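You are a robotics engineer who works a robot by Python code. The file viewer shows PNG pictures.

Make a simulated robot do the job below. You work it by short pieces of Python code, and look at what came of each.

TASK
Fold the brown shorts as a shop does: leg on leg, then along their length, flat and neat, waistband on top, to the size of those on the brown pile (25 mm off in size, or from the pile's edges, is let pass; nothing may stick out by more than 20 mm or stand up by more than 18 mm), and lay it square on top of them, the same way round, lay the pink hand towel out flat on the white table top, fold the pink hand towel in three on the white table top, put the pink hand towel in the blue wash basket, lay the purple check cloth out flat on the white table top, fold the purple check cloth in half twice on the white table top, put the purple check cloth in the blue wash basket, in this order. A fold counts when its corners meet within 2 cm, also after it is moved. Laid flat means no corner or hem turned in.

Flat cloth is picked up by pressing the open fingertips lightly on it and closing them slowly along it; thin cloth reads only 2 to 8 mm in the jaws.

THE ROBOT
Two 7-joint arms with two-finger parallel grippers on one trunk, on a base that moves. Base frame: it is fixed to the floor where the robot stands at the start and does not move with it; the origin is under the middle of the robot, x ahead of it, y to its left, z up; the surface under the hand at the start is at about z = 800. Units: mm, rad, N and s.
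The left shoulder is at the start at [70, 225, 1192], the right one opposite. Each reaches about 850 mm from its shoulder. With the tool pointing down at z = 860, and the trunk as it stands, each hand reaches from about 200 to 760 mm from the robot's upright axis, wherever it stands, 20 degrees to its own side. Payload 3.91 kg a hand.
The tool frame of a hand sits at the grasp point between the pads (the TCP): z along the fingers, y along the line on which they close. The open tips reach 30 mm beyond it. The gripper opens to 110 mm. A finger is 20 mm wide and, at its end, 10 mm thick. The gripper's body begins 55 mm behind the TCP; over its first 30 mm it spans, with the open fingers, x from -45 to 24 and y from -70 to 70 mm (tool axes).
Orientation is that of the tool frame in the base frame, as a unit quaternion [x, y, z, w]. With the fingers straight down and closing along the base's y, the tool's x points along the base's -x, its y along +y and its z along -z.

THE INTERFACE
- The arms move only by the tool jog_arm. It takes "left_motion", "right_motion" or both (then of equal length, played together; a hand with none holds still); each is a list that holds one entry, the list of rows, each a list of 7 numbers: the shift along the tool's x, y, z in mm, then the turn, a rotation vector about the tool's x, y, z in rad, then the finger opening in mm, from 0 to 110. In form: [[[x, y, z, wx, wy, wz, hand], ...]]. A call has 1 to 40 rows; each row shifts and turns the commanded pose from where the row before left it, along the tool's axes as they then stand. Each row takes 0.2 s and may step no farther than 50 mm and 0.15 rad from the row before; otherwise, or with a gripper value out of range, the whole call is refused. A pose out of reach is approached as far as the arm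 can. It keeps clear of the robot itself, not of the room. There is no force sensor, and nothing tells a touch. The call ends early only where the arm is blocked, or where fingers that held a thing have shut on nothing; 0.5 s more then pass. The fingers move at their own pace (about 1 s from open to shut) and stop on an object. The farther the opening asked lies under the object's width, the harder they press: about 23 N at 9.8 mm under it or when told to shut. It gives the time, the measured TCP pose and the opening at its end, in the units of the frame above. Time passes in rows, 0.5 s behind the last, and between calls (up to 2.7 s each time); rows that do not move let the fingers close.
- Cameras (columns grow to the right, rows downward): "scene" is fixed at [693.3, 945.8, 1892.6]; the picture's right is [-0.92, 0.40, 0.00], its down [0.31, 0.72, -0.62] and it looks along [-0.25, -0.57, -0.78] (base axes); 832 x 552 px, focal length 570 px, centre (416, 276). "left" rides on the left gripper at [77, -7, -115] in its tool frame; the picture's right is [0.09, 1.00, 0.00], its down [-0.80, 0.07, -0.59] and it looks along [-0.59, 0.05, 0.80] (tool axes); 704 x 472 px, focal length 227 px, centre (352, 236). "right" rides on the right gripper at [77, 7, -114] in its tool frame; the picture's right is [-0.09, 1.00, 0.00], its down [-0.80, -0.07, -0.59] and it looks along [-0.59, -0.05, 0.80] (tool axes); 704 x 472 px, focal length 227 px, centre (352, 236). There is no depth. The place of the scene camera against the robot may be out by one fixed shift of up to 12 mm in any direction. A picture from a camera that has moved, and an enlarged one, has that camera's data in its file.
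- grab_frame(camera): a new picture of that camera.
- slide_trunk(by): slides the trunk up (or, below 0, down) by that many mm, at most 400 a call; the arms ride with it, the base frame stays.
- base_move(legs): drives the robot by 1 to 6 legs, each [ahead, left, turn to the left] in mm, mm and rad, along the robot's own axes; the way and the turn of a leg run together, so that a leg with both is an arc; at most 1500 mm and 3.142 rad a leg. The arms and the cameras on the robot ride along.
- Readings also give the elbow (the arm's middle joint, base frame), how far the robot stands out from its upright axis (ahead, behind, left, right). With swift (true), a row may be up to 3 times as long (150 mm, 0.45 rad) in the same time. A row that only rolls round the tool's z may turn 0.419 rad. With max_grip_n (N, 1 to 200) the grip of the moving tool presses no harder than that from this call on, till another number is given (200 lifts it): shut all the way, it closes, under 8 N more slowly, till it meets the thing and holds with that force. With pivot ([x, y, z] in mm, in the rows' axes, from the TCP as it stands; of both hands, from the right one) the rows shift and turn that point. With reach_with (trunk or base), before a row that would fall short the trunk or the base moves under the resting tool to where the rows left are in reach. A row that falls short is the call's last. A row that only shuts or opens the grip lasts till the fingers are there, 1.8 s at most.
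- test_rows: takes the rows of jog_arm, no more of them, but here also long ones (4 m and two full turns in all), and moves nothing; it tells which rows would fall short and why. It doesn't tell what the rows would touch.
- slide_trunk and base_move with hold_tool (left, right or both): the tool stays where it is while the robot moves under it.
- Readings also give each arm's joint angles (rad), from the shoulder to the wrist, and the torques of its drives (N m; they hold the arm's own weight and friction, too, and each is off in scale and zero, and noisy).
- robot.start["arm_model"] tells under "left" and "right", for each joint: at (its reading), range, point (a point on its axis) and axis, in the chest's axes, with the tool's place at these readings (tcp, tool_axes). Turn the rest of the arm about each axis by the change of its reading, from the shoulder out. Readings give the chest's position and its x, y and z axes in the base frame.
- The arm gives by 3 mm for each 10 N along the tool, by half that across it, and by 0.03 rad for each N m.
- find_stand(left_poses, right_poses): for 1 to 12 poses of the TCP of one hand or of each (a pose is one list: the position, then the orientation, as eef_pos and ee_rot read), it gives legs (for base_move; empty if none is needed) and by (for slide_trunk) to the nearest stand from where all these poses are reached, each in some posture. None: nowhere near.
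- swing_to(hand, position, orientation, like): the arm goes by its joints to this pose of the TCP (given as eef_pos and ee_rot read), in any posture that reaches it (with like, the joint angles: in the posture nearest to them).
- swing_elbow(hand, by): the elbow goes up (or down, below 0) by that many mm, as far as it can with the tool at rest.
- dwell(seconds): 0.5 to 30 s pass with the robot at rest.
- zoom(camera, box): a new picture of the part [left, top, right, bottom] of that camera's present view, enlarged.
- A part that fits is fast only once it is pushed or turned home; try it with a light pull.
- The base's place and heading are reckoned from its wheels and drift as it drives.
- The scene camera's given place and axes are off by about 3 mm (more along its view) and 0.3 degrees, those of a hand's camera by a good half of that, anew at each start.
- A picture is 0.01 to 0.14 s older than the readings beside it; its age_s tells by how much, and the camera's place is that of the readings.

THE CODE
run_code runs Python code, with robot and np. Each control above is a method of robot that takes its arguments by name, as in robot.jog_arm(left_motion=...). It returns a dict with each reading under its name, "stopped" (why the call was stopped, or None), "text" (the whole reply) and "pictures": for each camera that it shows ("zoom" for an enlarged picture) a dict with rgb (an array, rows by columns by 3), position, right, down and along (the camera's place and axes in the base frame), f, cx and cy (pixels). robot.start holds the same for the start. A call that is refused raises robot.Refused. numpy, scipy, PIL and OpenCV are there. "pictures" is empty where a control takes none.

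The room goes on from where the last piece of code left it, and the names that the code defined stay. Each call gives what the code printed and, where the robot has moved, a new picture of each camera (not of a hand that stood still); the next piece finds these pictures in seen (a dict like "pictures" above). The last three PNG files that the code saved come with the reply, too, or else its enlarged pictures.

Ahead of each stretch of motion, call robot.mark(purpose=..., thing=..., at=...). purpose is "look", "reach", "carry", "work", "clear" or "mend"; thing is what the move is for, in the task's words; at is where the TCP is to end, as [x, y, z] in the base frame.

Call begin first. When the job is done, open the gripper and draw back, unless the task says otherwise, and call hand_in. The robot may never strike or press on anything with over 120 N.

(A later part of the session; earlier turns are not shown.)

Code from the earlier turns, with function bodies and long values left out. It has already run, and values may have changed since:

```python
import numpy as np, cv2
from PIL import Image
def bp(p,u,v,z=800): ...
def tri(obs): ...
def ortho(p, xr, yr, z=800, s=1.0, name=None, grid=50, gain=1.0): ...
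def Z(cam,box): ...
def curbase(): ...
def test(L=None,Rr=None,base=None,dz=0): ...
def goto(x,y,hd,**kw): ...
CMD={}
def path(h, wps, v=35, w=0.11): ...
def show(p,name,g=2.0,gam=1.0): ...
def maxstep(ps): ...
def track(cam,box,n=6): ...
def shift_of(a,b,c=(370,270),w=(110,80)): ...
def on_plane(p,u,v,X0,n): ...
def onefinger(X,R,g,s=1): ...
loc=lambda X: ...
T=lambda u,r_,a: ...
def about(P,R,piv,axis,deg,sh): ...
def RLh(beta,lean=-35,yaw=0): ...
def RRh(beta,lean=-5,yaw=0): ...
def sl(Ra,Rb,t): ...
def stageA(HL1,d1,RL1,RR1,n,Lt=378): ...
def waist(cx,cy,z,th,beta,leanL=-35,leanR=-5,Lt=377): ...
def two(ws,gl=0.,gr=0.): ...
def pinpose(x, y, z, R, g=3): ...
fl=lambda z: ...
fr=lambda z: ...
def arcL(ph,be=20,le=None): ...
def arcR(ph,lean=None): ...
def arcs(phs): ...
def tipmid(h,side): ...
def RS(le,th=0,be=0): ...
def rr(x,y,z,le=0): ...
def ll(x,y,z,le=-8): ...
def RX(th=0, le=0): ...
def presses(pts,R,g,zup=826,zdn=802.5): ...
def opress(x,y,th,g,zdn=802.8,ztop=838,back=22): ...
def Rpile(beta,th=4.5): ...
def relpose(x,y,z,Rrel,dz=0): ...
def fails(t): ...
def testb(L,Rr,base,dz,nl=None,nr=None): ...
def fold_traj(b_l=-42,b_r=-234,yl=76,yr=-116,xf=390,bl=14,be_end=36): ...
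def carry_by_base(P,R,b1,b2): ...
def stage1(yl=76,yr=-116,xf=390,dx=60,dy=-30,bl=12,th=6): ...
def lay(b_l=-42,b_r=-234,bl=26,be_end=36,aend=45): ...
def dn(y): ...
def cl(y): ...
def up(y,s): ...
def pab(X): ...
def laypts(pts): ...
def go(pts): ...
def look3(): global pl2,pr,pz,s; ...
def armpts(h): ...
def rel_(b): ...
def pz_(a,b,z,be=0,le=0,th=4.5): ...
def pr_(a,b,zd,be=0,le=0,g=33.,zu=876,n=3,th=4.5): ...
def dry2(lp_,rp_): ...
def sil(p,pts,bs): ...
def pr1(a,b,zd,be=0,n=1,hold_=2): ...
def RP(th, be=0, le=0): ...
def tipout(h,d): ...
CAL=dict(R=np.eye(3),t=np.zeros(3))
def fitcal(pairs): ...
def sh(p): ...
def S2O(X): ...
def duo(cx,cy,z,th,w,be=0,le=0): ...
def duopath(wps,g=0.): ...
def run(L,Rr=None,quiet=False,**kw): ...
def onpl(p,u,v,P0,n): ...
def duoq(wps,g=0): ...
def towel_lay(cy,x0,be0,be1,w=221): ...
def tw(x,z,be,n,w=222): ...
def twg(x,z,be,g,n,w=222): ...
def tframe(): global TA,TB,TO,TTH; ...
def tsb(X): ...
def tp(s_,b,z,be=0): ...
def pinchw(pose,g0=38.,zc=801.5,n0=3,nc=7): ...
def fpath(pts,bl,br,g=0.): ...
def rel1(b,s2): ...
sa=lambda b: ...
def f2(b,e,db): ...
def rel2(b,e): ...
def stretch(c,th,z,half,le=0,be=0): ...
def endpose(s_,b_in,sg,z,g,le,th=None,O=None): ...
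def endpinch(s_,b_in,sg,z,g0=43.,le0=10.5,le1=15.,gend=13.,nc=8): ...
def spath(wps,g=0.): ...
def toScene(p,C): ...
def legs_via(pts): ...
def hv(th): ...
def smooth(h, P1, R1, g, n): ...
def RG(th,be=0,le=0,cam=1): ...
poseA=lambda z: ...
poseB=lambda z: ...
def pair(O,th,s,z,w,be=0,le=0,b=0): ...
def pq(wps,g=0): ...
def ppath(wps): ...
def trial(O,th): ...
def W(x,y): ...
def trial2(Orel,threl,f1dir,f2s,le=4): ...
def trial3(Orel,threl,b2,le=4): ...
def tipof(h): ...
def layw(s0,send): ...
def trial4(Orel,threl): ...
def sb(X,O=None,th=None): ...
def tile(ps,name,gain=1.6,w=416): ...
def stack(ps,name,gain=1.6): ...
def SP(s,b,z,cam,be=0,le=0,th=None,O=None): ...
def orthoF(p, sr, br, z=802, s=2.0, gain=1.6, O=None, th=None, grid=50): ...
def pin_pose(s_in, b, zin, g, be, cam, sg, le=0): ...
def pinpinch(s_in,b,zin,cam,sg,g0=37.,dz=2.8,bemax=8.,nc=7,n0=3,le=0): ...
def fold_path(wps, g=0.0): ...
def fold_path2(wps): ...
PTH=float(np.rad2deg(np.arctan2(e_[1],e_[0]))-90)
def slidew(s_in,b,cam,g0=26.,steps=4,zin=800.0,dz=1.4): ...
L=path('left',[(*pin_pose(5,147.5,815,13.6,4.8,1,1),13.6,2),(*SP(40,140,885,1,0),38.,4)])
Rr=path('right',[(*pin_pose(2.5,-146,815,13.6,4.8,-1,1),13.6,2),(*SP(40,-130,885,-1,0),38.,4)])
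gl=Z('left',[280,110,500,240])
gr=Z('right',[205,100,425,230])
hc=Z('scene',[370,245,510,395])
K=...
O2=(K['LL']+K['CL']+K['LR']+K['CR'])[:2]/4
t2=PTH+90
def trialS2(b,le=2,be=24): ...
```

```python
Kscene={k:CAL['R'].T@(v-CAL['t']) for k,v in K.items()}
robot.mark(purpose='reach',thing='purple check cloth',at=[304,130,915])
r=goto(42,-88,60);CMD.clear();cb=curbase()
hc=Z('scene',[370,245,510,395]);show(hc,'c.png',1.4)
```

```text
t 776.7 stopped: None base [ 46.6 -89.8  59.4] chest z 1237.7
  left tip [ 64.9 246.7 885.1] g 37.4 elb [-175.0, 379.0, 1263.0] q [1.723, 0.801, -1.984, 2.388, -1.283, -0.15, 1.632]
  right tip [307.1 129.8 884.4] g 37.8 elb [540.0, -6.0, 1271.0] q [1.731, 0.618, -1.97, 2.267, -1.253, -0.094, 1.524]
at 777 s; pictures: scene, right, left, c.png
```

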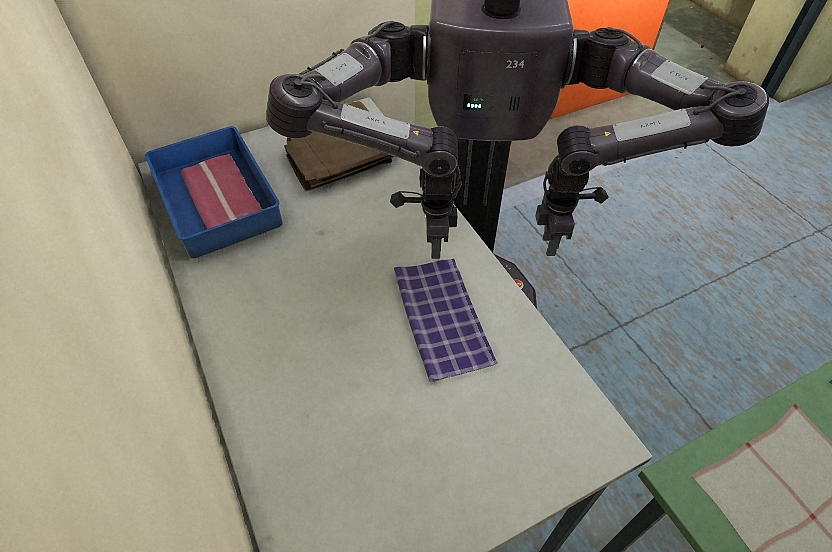

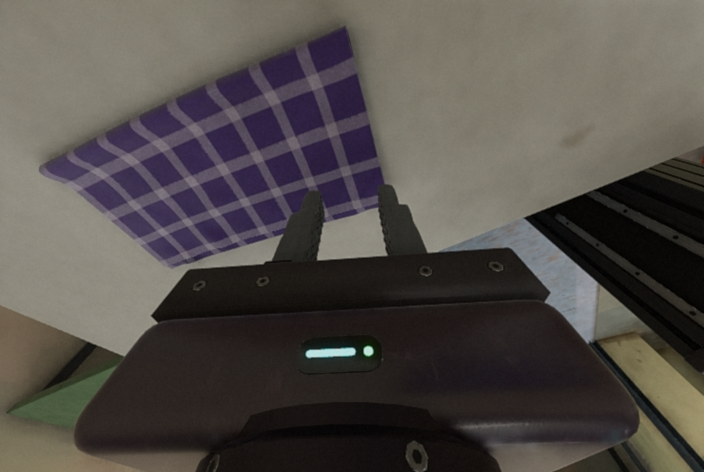

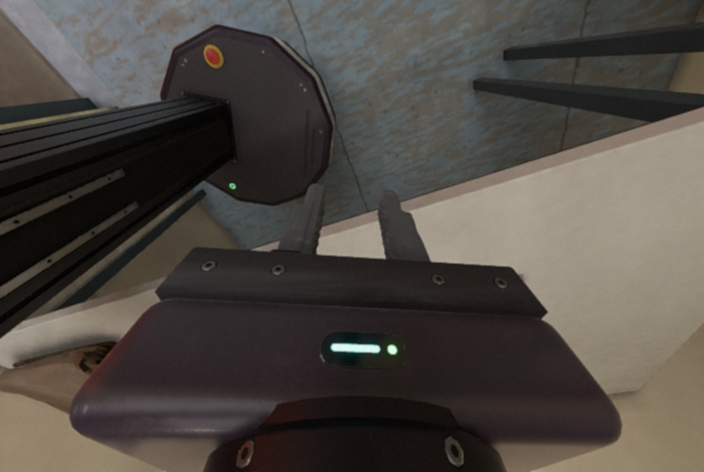

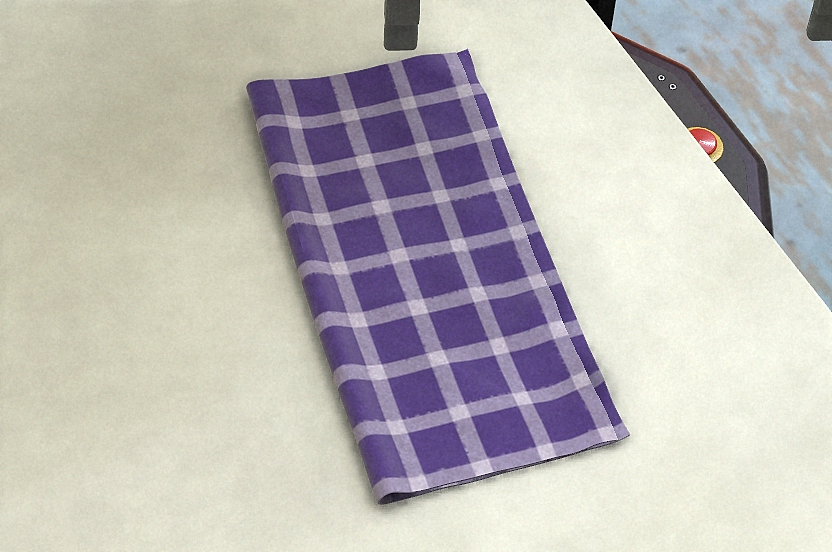

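```python
pr=seen['right']
im1=ortho(sh(hc),(200,480),(60,480),z=803,s=2,gain=1.6);im2=ortho(pr,(200,480),(60,480),z=803,s=2,gain=1.8)
Image.fromarray(np.vstack([im1,im2])).save('a.png')
```

```text
at 777 s; pictures: a.png
```

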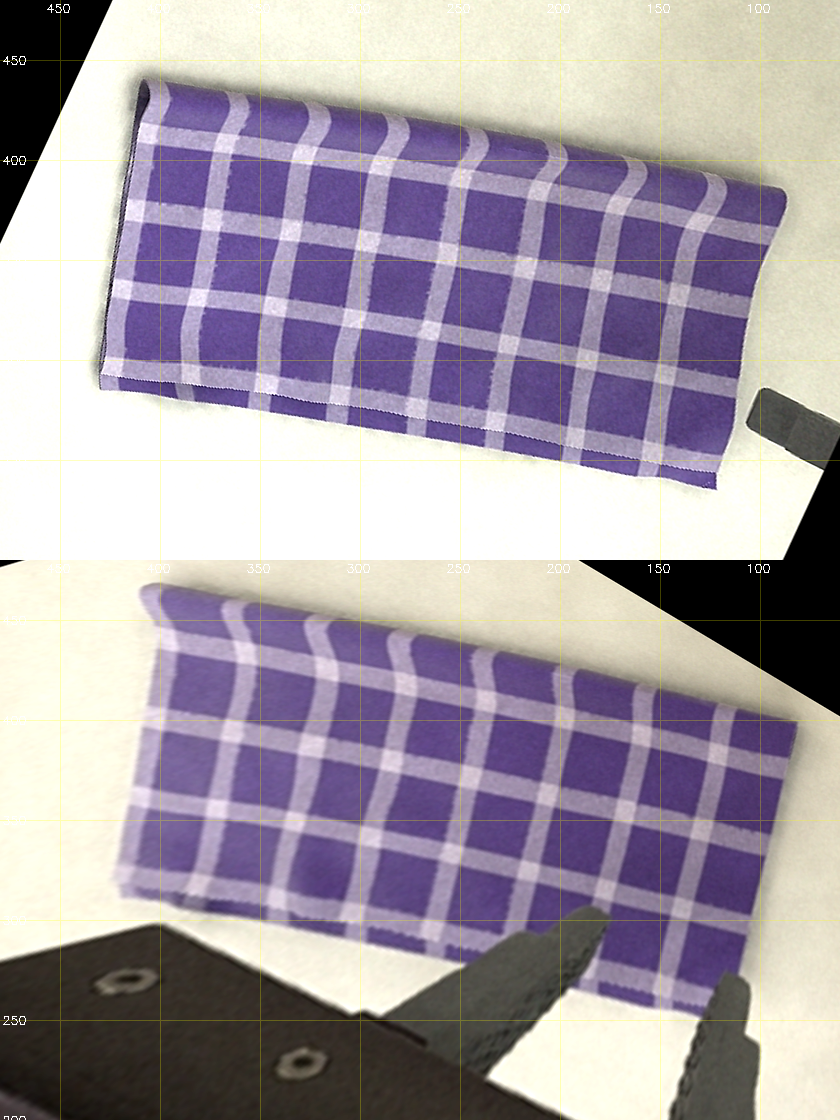

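```python
def o2(px,py): return np.array([480-py/2,480-px/2,0.])
pp=[((291,230),(310,190)),((667,376),(682,348)),((681,296),(700,265)),((198,300),(215,253)),((431,330),(450,293))]
Rold,told=CAL['R'].copy(),CAL['t'].copy()
fitcal([(Rold.T@(o2(*a)-told),o2(*b)) for a,b in pp])
K={k:S2O(v) for k,v in Kscene.items()}
O2=(K['LL']+K['CL']+K['LR']+K['CR'])[:2]/4;d=(K['LL']+K['CL']-K['LR']-K['CR'])[:2];t2=float(np.rad2deg(np.arctan2(d[1],d[0])))
PO,PTH=O2,t2;print(PO,PTH)
for k,v in K.items(): print(k,sb(v).round(1))
def trialNow(le=2,be=24,dz=0):
    f2=[(O2,t2,100,880,150,0,le),(O2,t2,152,802,130,-4,le),(O2,t2,0,930,130,0,le),(O2,t2,-135,815,130,be,le),(O2,t2,-130,880,130,10,le),(O2,t2,-150,802,130,6,le),(O2,t2,-100,1000,130,15,le)]
    return fails(test(*pq(f2),dz=dz))
print(trialNow(),trialNow(0),trialNow(2,24,-25))
```

```text
turn -3.25 res [[-0.9, 0.7], [-0.8, 0.2], [0.9, -0.5], [1.0, 0.6], [-0.2, -1.0]]
[357.   256.77] 78.83997398437745
LL [158.6  78.6]
TL [160.2  69.8]
CL [161.3 -78.6]
LR [-157.7   78.6]
TR [-156.9   69.6]
CR [-162.2  -78.6]
{'left': ('4', "meet the robot's body", '12.0')} {'left': ('4', "meet the robot's body", '12.0'), 'right': ('2', 'meet the other arm', '22.0')} {'left': ('4', "meet the robot's body", '10.0')}
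at 777 s; pictures: scene
```

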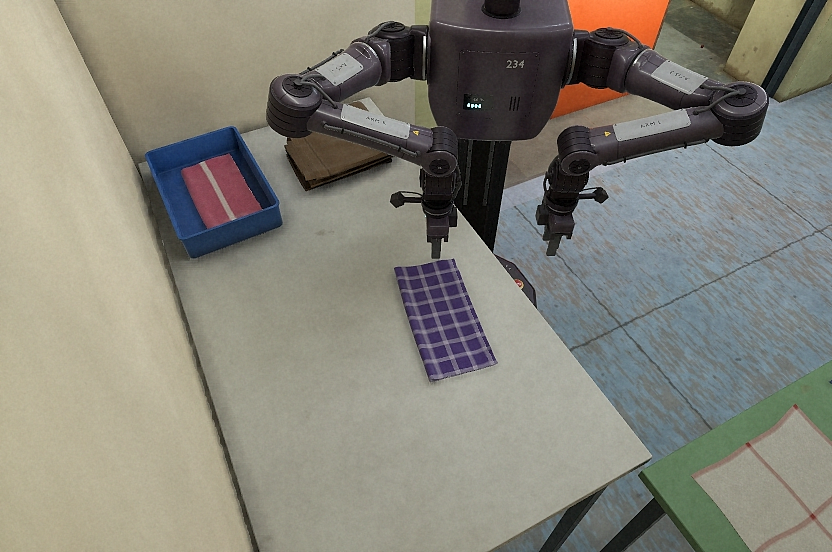

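```python
def both_pin(sL_,sR_,zin,g,be,bL_=66.,bR_=-67.,le=1.8,sg=1):
    return pin_pose(sL_,bL_,zin,g,be,1,sg,-le),pin_pose(sR_,bR_,zin,g,be,-1,sg,le)
a,b=both_pin(131,133,835,39,-3.4)
a0,b0=pair(PO,PTH,90,880,170,0,2)
L=path('left',[(*a0,39.,9),(*a,39.,4)]);Rr=path('right',[(*b0,39.,9),(*b,39.,4)])
print(maxstep(L),maxstep(Rr))
robot.mark(purpose='reach',thing='purple check cloth',at=[386,406,863])
r=run(L,Rr)
gl=Z('left',[280,135,420,245]);gr=Z('right',[280,135,420,245]);stack([gl,gr],'b.png',1.8)
Image.fromarray(np.hstack([orthoF(gl,(100,185),(20,100),z=804,s=5,grid=10),orthoF(gr,(100,185),(-100,-20),z=804,s=5,grid=10)])).save('a.png')
hc=Z('scene',[415,345,510,395]);show(hc,'c.png',1.6)
print(sb(tipof('left')),sb(tipof('right')))
```

```text
(np.float64(0.028), np.float64(28.1)) (np.float64(0.029), np.float64(27.8))
t 780.5 stopped: None base [ 46.3 -89.6  59.2] chest z 1237.4
  left tip [321.9 417.7 833.7] g 37.4 elb [55.0, 335.0, 1227.0] q [1.564, 0.0, -2.047, 0.899, -1.162, 0.344, 1.304]
  right tip [453.4 393.8 833.9] g 37.8 elb [406.0, 126.0, 1218.0] q [1.545, -0.028, -2.224, 0.606, -1.18, 0.552, 0.394]
    left err [ 0.5  0.5 -0.2] [ 0.1 -0.   0.1]
    right err [1.1 0.3 0. ] [ 0.1 -0.1 -0.1]
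[151.13  65.59] [153.09 -68.03]
at 781 s; pictures: scene, right, left, b.png, a.png, c.png
```

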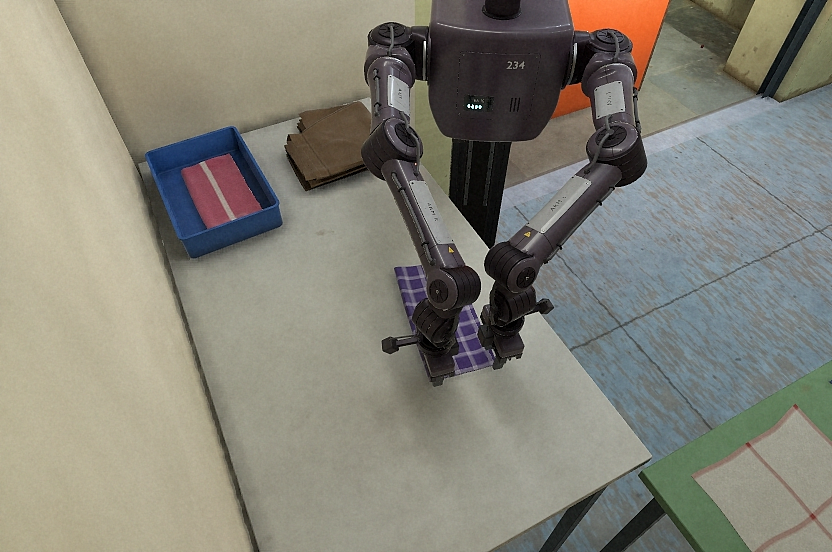

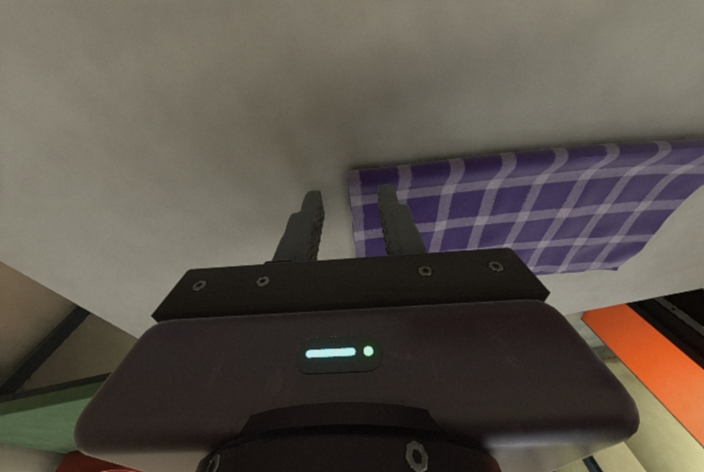

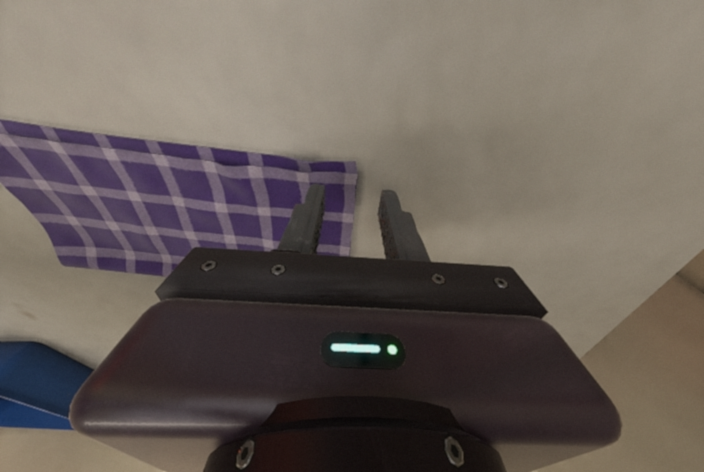

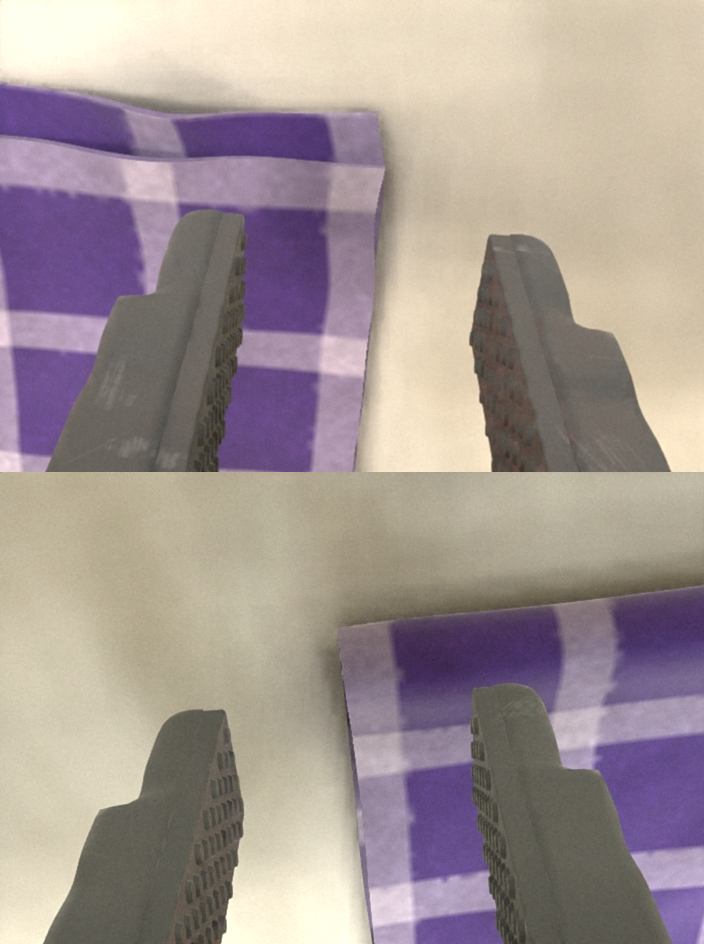

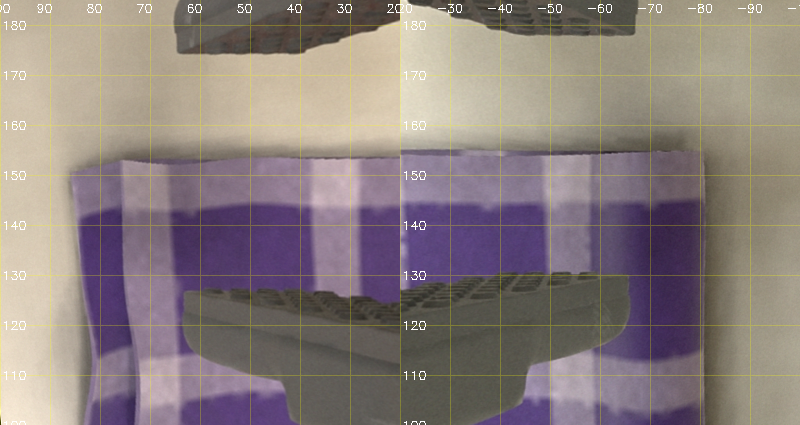

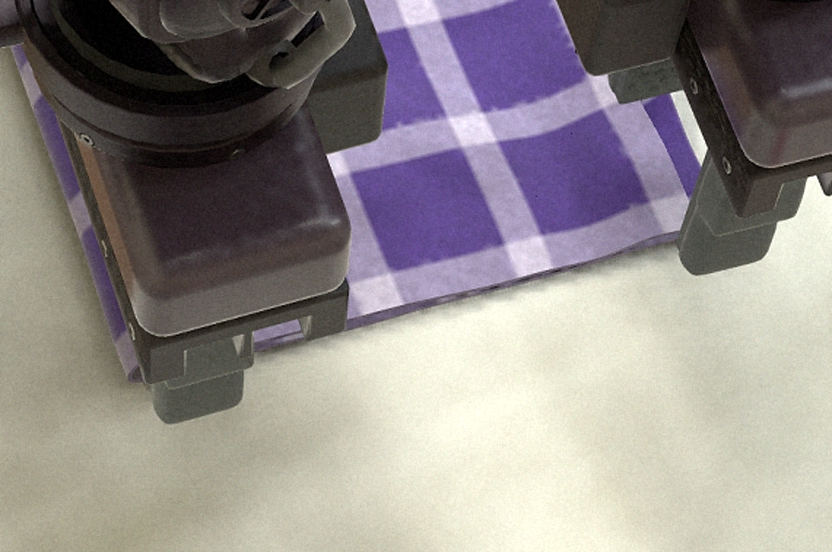

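```python
bL3,bR3=71.5,-68.5
a1,b1=both_pin(124.5,124.5,812,38,-3.3,bL3,bR3);a,b=both_pin(124.5,124.5,801.4,38,-3.3,bL3,bR3)
r=run(path('left',[(*a1,38.,2),(*a,38.,2)]),path('right',[(*b1,38.,2),(*b,38.,2)]))
gl=Z('left',[290,160,410,240]);gr=Z('right',[290,160,410,240]);stack([gl,gr],'b.png',2)
hc=Z('scene',[420,350,505,395]);show(hc,'c.png',1.6)
```

```text
t 781.6 stopped: None base [ 46.4 -89.6  59.2] chest z 1237.6
  left tip [314.6 412.2 801.8] g 37.4 elb [53.0, 335.0, 1208.0] q [1.503, 0.007, -2.056, 0.895, -1.121, 0.3, 1.304]
  right tip [452.1 384.6 801.4] g 37.4 elb [409.0, 123.0, 1200.0] q [1.485, -0.014, -2.217, 0.609, -1.134, 0.504, 0.407]
    left err [-0.1  0.8  1.5] [ 0.1 -0.   0.2]
    right err [0.1 0.3 1.1] [ 0.  -0.1 -0. ]
at 782 s; pictures: scene, right, left, b.png, c.png
```

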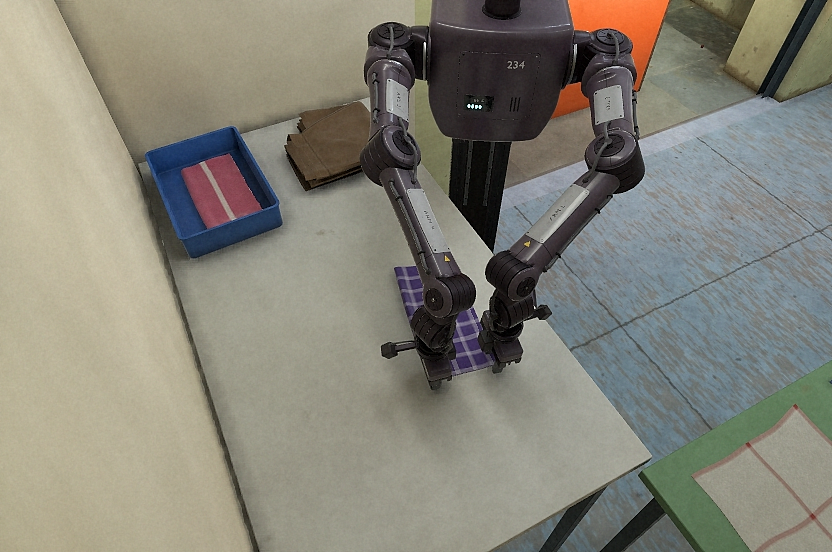

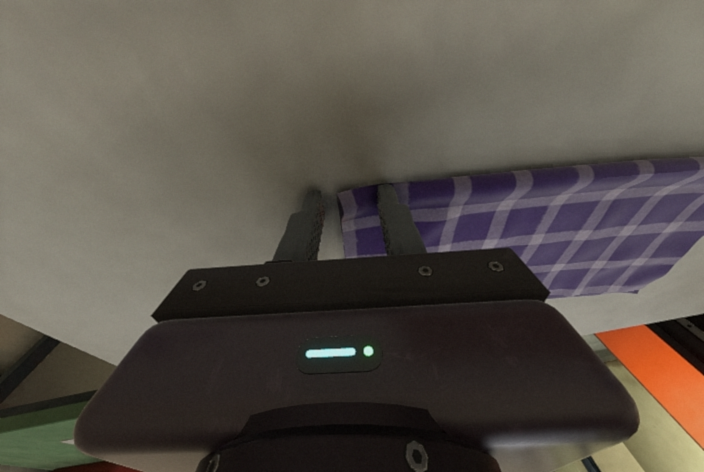

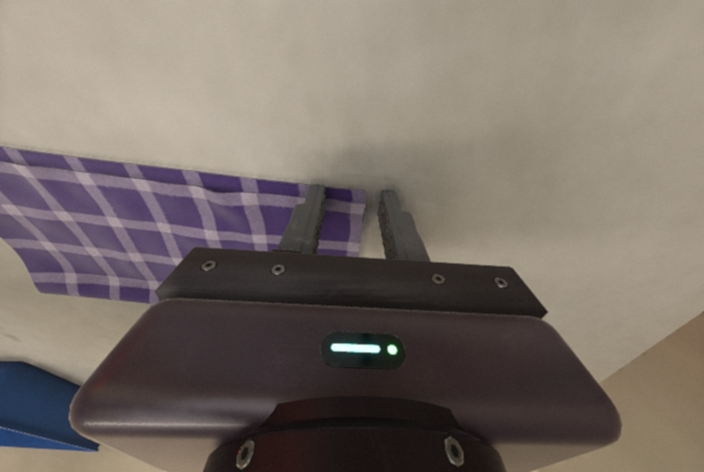

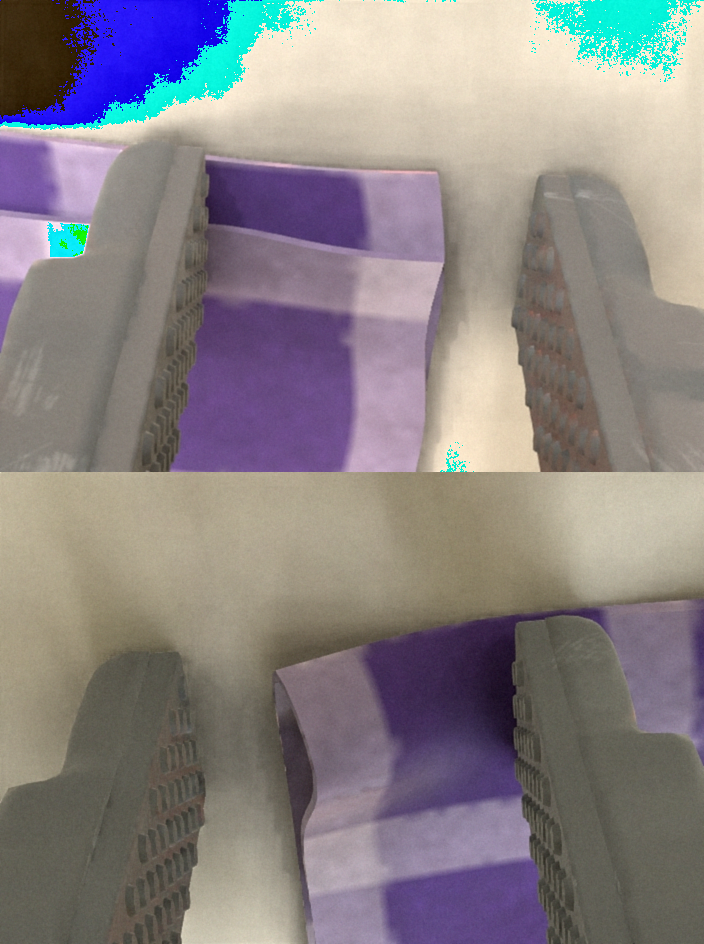

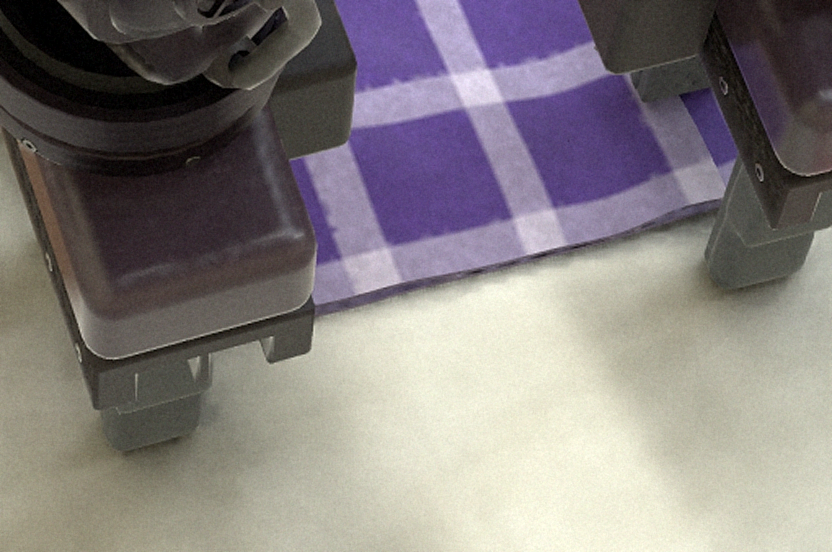

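```python
def stack(ps,name,gain=1.6):
    wmax=max(p['rgb'].shape[1] for p in ps)
    ims=[np.pad(np.clip(p['rgb']*float(gain),0,255).astype(np.uint8),((0,0),(0,wmax-p['rgb'].shape[1]),(0,0))) for p in ps]
    Image.fromarray(np.vstack(ims)).save(name)
Lw=[];Rw=[]
sched=[(38,35,2.3),(33,29,2.1),(28,24,1.9),(23,19,1.2),(18,14,.4),(13,9,0),(8,3,0),(5,0,0)]
for g,gc,dz in sched:
    a,b=both_pin(124.5+(38-g)*.06,124.5+(38-g)*.06,801.3,g,-np.rad2deg(np.arcsin(dz/(g+5))),bL3,bR3);Lw.append((*a,float(gc),1));Rw.append((*b,float(gc),1))
a,b=both_pin(126.5,126.5,803.2,4,0,bL3,bR3);Lw.append((*a,0.,3));Rw.append((*b,0.,3))
r=run(path('left',Lw),path('right',Rw))
gl=Z('left',[290,160,410,240]);gr=Z('right',[290,160,410,240]);stack([gl,gr],'b.png',1.8)
hc=Z('scene',[420,350,505,395]);show(hc,'c.png',1.6)
```

```text
t 784.9 stopped: None base [ 46.3 -89.6  59.2] chest z 1237.4
  left tip [311.5 396.8 802.7] g 4.3 elb [40.0, 344.0, 1213.0] q [1.518, 0.059, -2.025, 1.054, -1.11, 0.178, 1.389]
  right tip [449.9 370.2 803. ] g 10.1 elb [455.0, 96.0, 1215.0] q [1.529, 0.168, -2.1, 0.911, -1.087, 0.309, 0.49]
    left err [-0.2  0.2 -0.5] [-0.3  0.1 -0.1]
    right err [ 0.9  0.6 -0.2] [ 0.1  0.2 -0.1]
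at 785 s; pictures: scene, right, left, b.png, c.png
```

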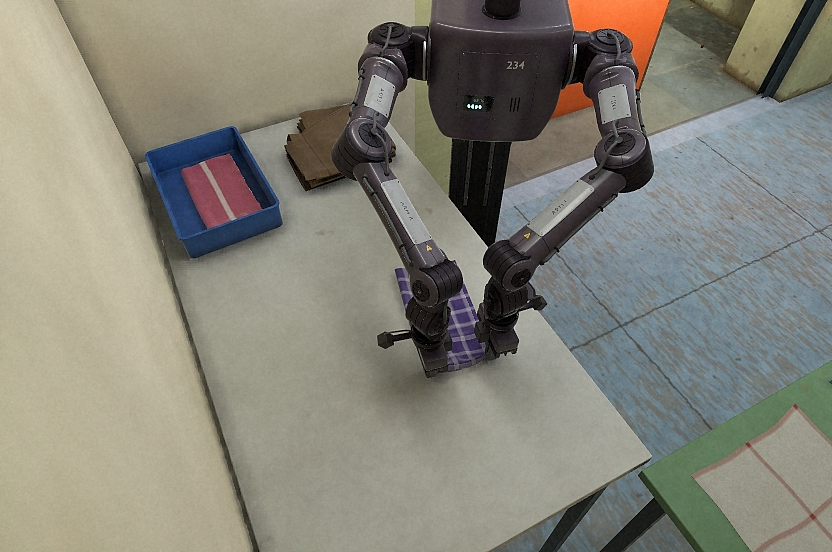

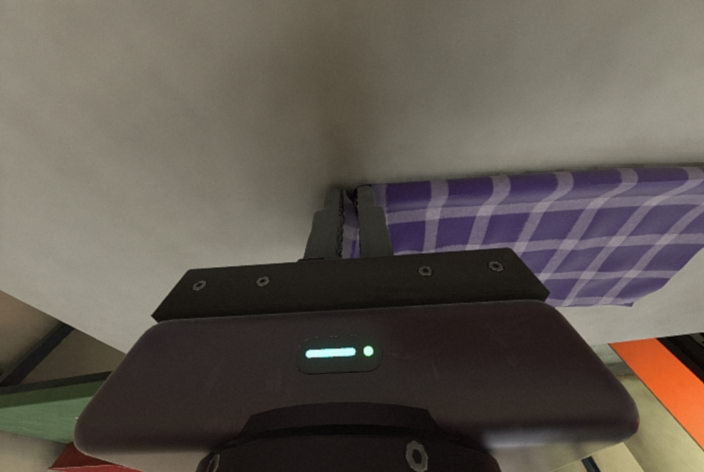

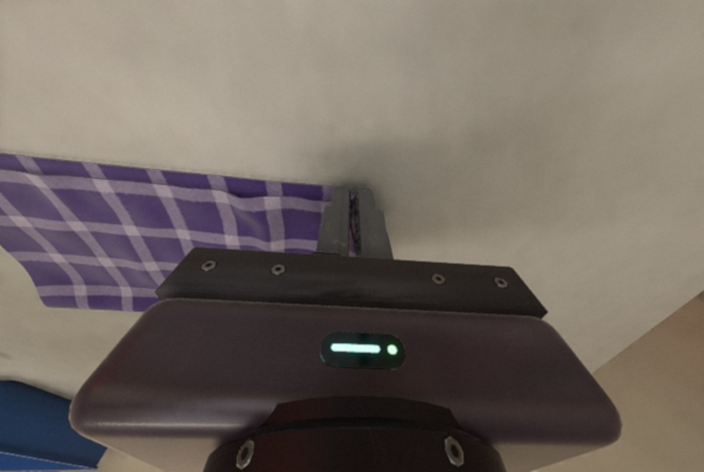

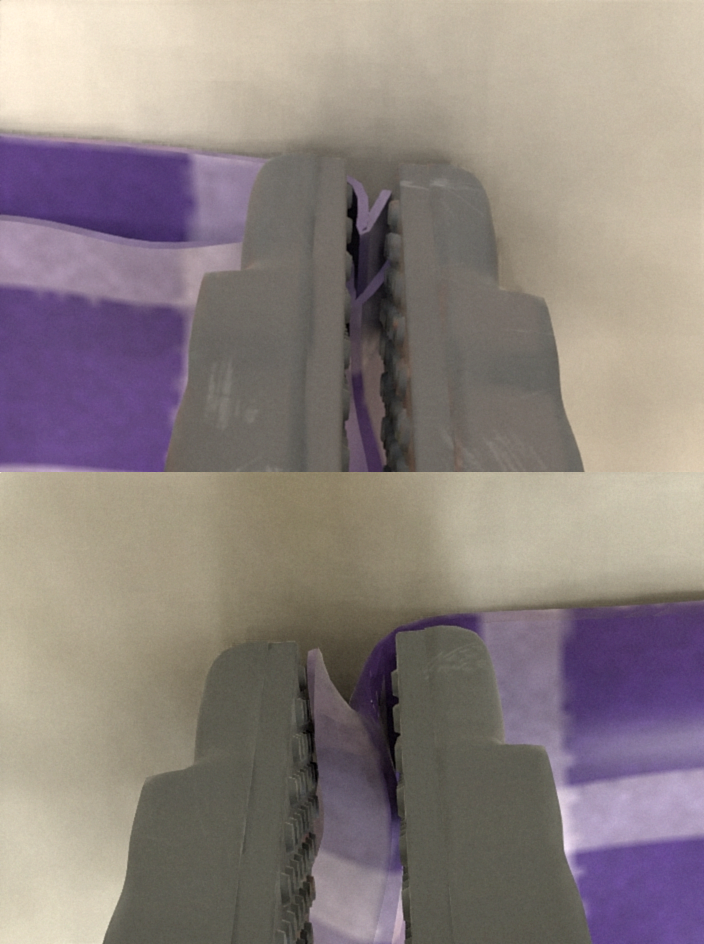

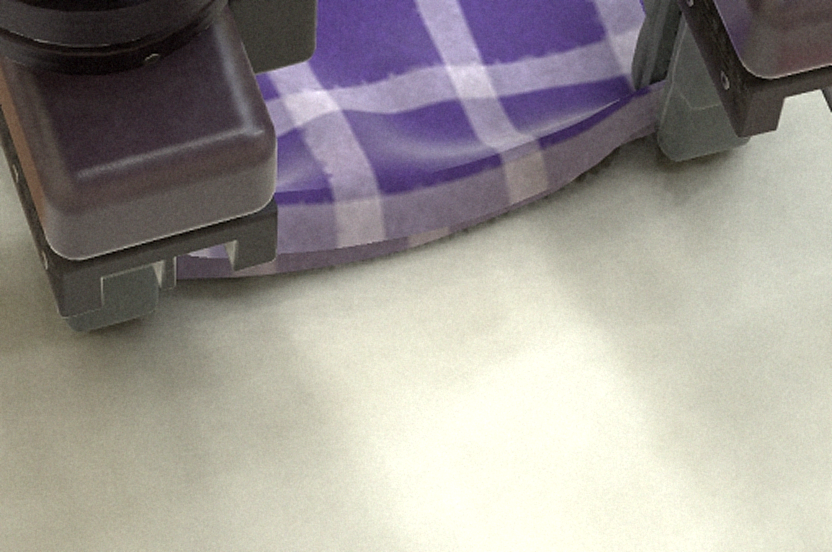

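```python
def fold_path3(wps,le=1.8):
    # (sL,bL,sR,bR,z,be,g,n)
    Lw=[(*SP(w[0],w[1],w[4],1,w[5],-le),w[6],w[7]) for w in wps];Rw=[(*SP(w[2],w[3],w[4],-1,w[5],le),w[6],w[7]) for w in wps]
    return path('left',Lw),path('right',Rw)
L,Rr=fold_path3([(124,71.5,124,-68.5,816,0,0.,2),(95,71.5,95,-68.5,852,0,0.,2),(48,71.5,48,-68.5,895,0,0.,3)])
robot.mark(purpose='work',thing='purple check cloth',at=[338,160,866])
r=run(L,Rr)
gl=Z('left',[150,110,440,270]);gr=Z('right',[270,110,560,270]);stack([gl,gr],'b.png',1.7)
hc=Z('scene',[380,250,510,395]);show(hc,'c.png',1.5)
```

```text
t 787.5 stopped: None base [ 46.3 -89.6  59.2] chest z 1238.9
  left tip [296.2 316.7 895. ] g 4.3 elb [12.0, 357.0, 1275.0] q [1.714, 0.166, -1.916, 1.52, -1.223, 0.152, 1.702]
  right tip [434.  290.5 895.1] g 10.1 elb [522.0, 22.0, 1281.0] q [1.756, 0.503, -2.004, 1.532, -1.208, 0.197, 0.691]
    left err [ 0.1 -1.   0. ] [-0.1 -0.  -0.1]
    right err [ 0.6 -0.1  0.1] [ 0.1  0.2 -0.1]
at 788 s; pictures: scene, right, left, b.png, c.png
```

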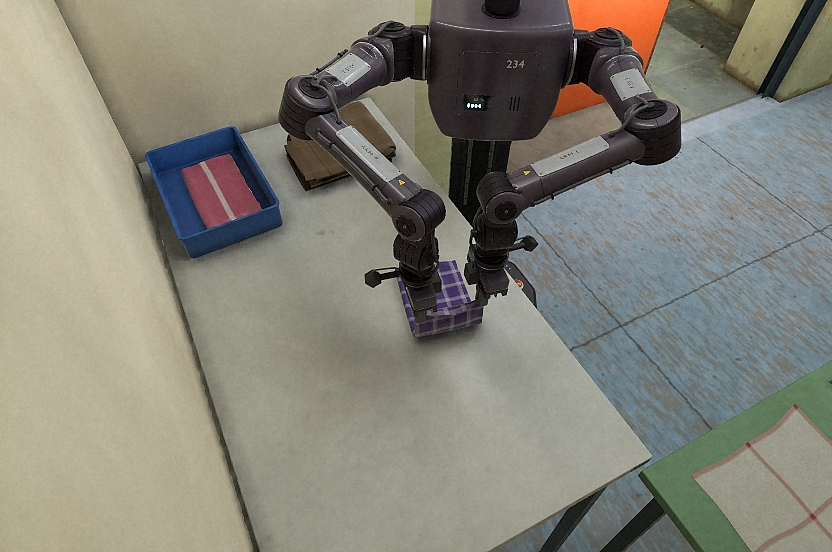

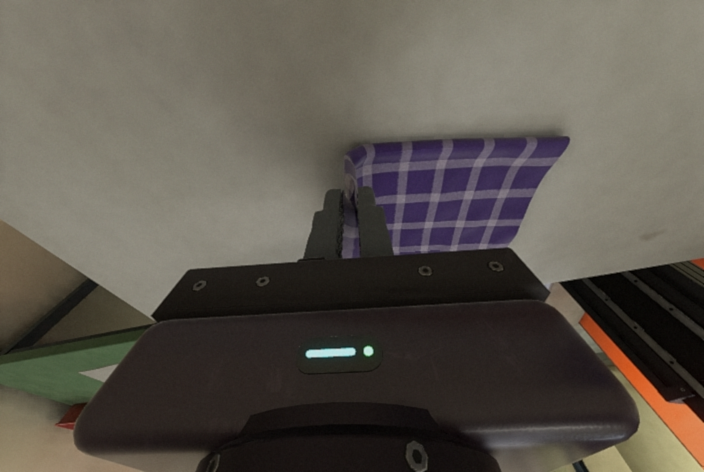

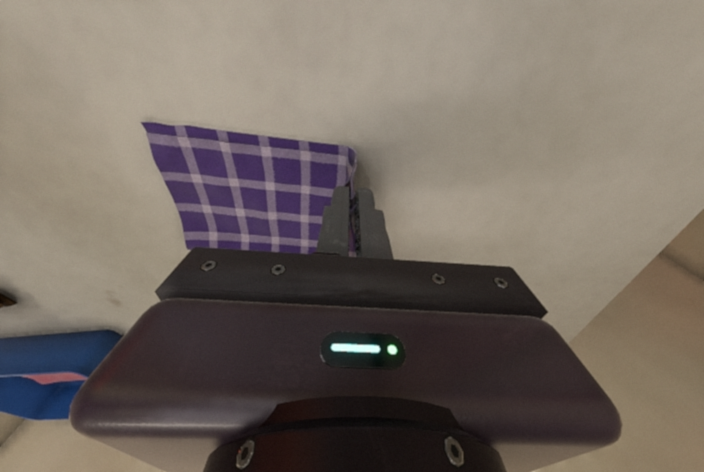

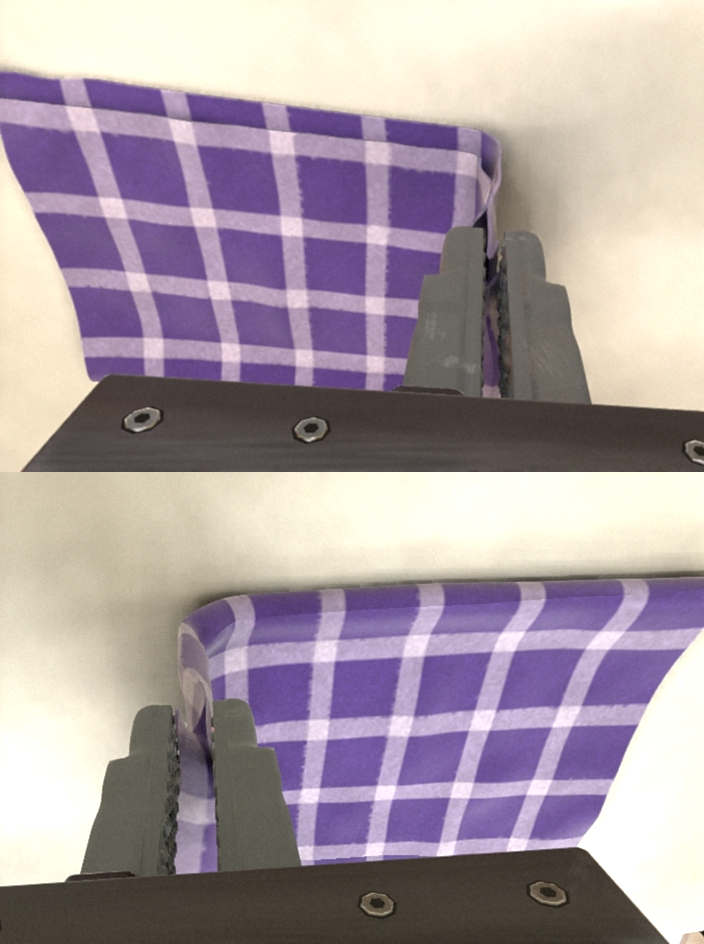

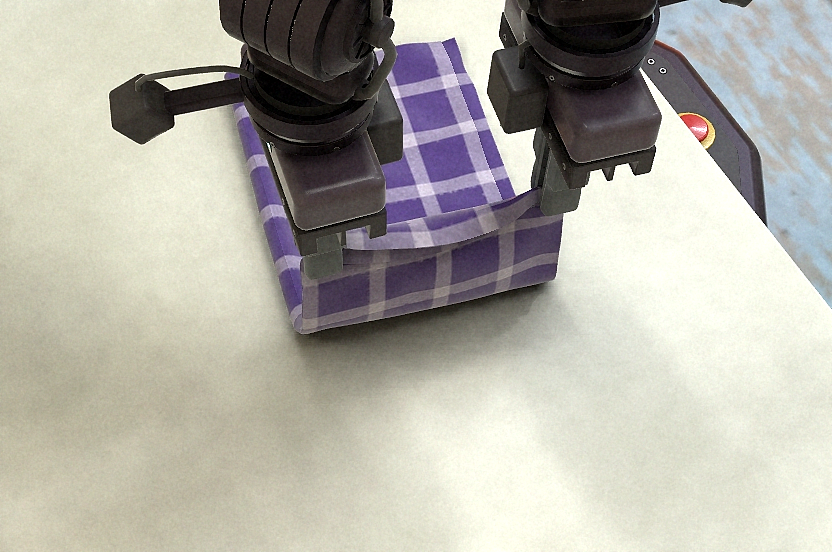

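```python
el=Z('left',[125,105,225,175]);er=Z('right',[495,120,595,190]);stack([el,er],'a.png',1.7)
print(sb(bp(seen['left'],141,123,803)),sb(bp(seen['right'],570,138,807)))
L,Rr=fold_path3([(18,72,18,-68,916,2,0.,2),(-8,72,-8,-68,922,6,0.,2),(-45,72,-45,-68,890,12,0.,3),(-88,72,-88,-68,850,17,0.,3)])
r=run(L,Rr)
gl=Z('left',[230,110,470,270]);gr=Z('right',[230,110,470,270]);stack([gl,gr],'b.png',1.7)
hc=Z('scene',[380,230,490,345]);show(hc,'c.png',1.5)
```

```text
[-156.13   87.56] [-163.39  -71.35]
t 790.0 stopped: None base [ 46.4 -89.6  59.2] chest z 1238.8
  left tip [270.1 183.  850.2] g 4.3 elb [92.0, 305.0, 1264.0] q [1.686, -0.157, -2.007, 1.85, -1.286, -0.248, 2.346]
  right tip [407.  156.1 850.3] g 10.1 elb [575.0, -128.0, 1247.0] q [1.682, 1.04, -2.128, 2.241, -0.918, -0.422, 0.724]
    left err [ 0.9 -1.3  0.2] [-0.   0.2 -0.1]
    right err [ 0.2 -1.2  0.3] [ 0.  -0.1 -0.3]
at 790 s; pictures: scene, right, left, a.png, b.png, c.png
```

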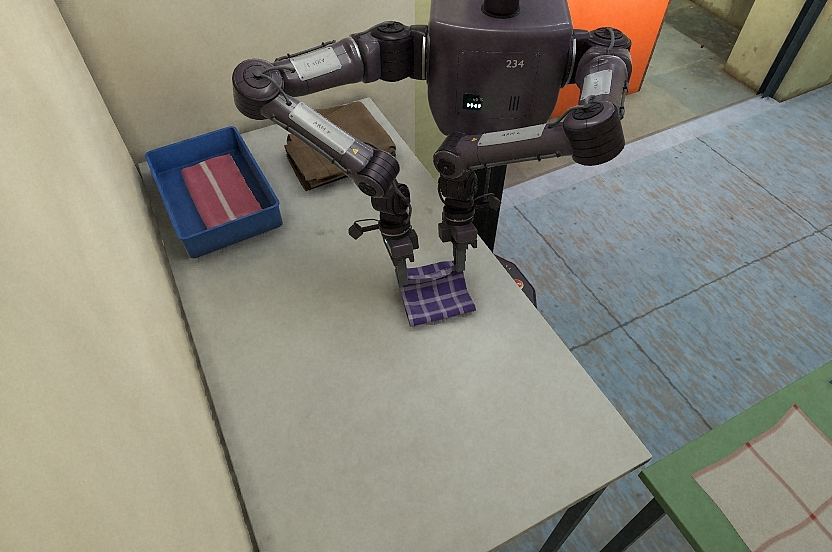

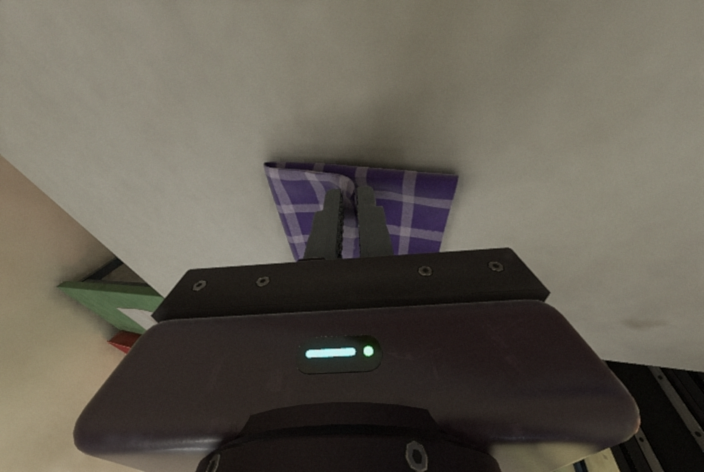

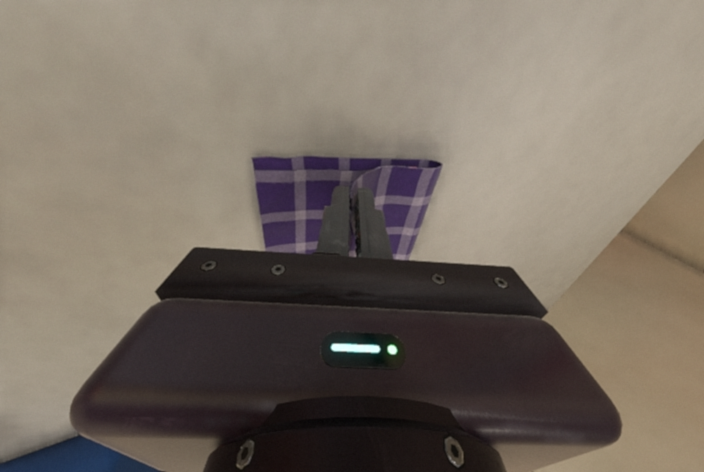

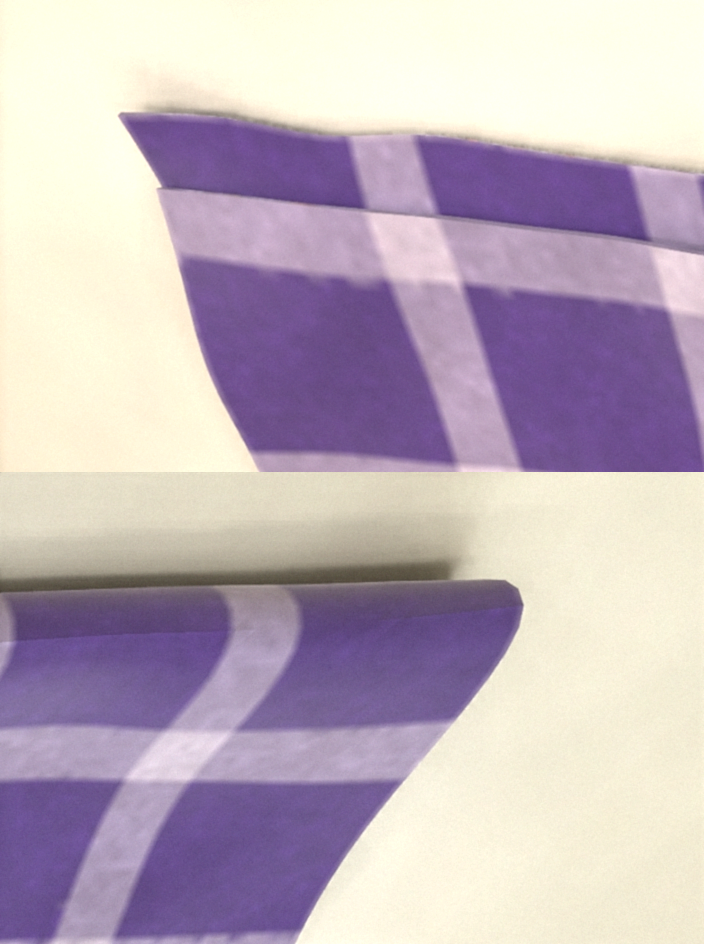

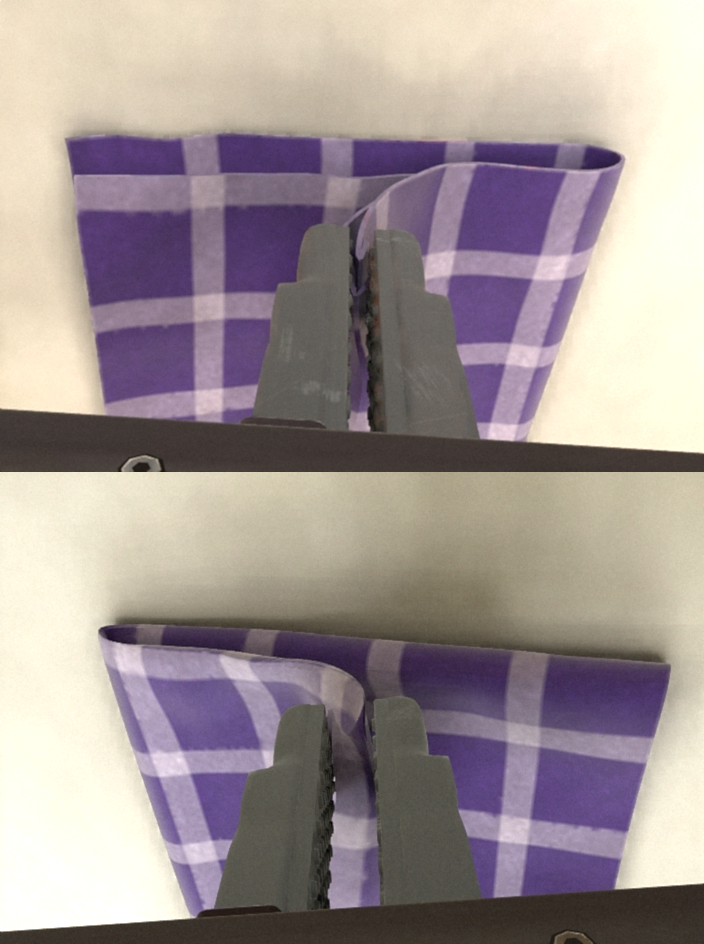

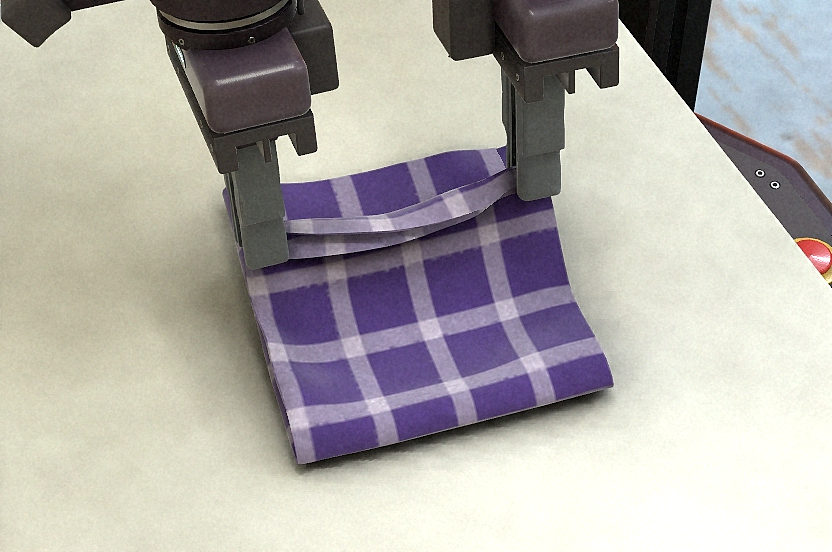

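```python
print('LR',sb(bp(gl,65,138,803)),'TR',sb(bp(gl,76,175,804)),'side low',sb(bp(gl,337,138,801)),'creaseL',sb(bp(gl,625,158,809)),'flap hem',sb(bp(gl,460,164,810)))
print('CR',sb(bp(gr,670,193,806)),'side',sb(bp(gr,385,169,805)),'creaseR',sb(bp(gr,98,160,812)),'flap',sb(bp(gr,237,182,818)))
hs=sh(hc)
for nm,o in {'creaseL':[(gl,625,160),(hs,613,385)],'flapL s':[(gl,457,164),(hs,573,297)],'creaseR':[(gr,98,160),(hs,298,462)],'flapR':[(gr,237,182),(hs,268,350)]}.items():
    X,e=tri(o);print(nm,sb(X).round(1),X[2].round(1),np.round(e,1))
print(sb(tipof('left')),sb(tipof('right')))
```

```text
LR [-153.71   89.49] TR [-152.54   80.13] side low [-81.33  88.16] creaseL [13.5  83.72] flap hem [-45.38  83.3 ]
CR [-159.13  -72.27] side [-82.98 -77.24] creaseR [  8.66 -81.73] flap [-41.96 -78.  ]
creaseL [12.4 80.1] 809.0 [3.2 3.2]
flapL s [-45.5  79.1] 805.7 [2.8 2.8]
creaseR [ 12.3 -80.6] 807.7 [0.5 0.5]
flapR [-44.5 -80.3] 822.5 [0.4 0.4]
[-89.18  71.  ] [-89.09 -68.54]
at 790 s; pictures: none, as the robot has not moved
```

```python
L,Rr=fold_path3([(-92,76,-96,-63,886,17,0.,4)])
r=run(L,Rr)
gl=Z('left',[230,110,470,270]);gr=Z('right',[230,110,470,270]);stack([gl,gr],'b.png',1.7)
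hc=Z('scene',[380,230,490,345]);show(hc,'c.png',1.5)
```

```text
t 792.1 stopped: None base [ 46.4 -89.6  59.2] chest z 1237.8
  left tip [264.7 181.7 885.7] g 4.3 elb [88.0, 300.0, 1303.0] q [1.82, -0.154, -1.97, 1.939, -1.278, -0.147, 2.412]
  right tip [400.4 150.5 885.9] g 10.1 elb [574.0, -138.0, 1259.0] q [1.765, 1.072, -2.077, 2.328, -1.037, -0.365, 0.819]
    left err [ 0.1  0.4 -0.3] [ 0.2  0.1 -0.1]
    right err [ 0.1  0.2 -0.1] [-0.1 -0.1 -0.3]
at 792 s; pictures: scene, right, left, b.png, c.png
```

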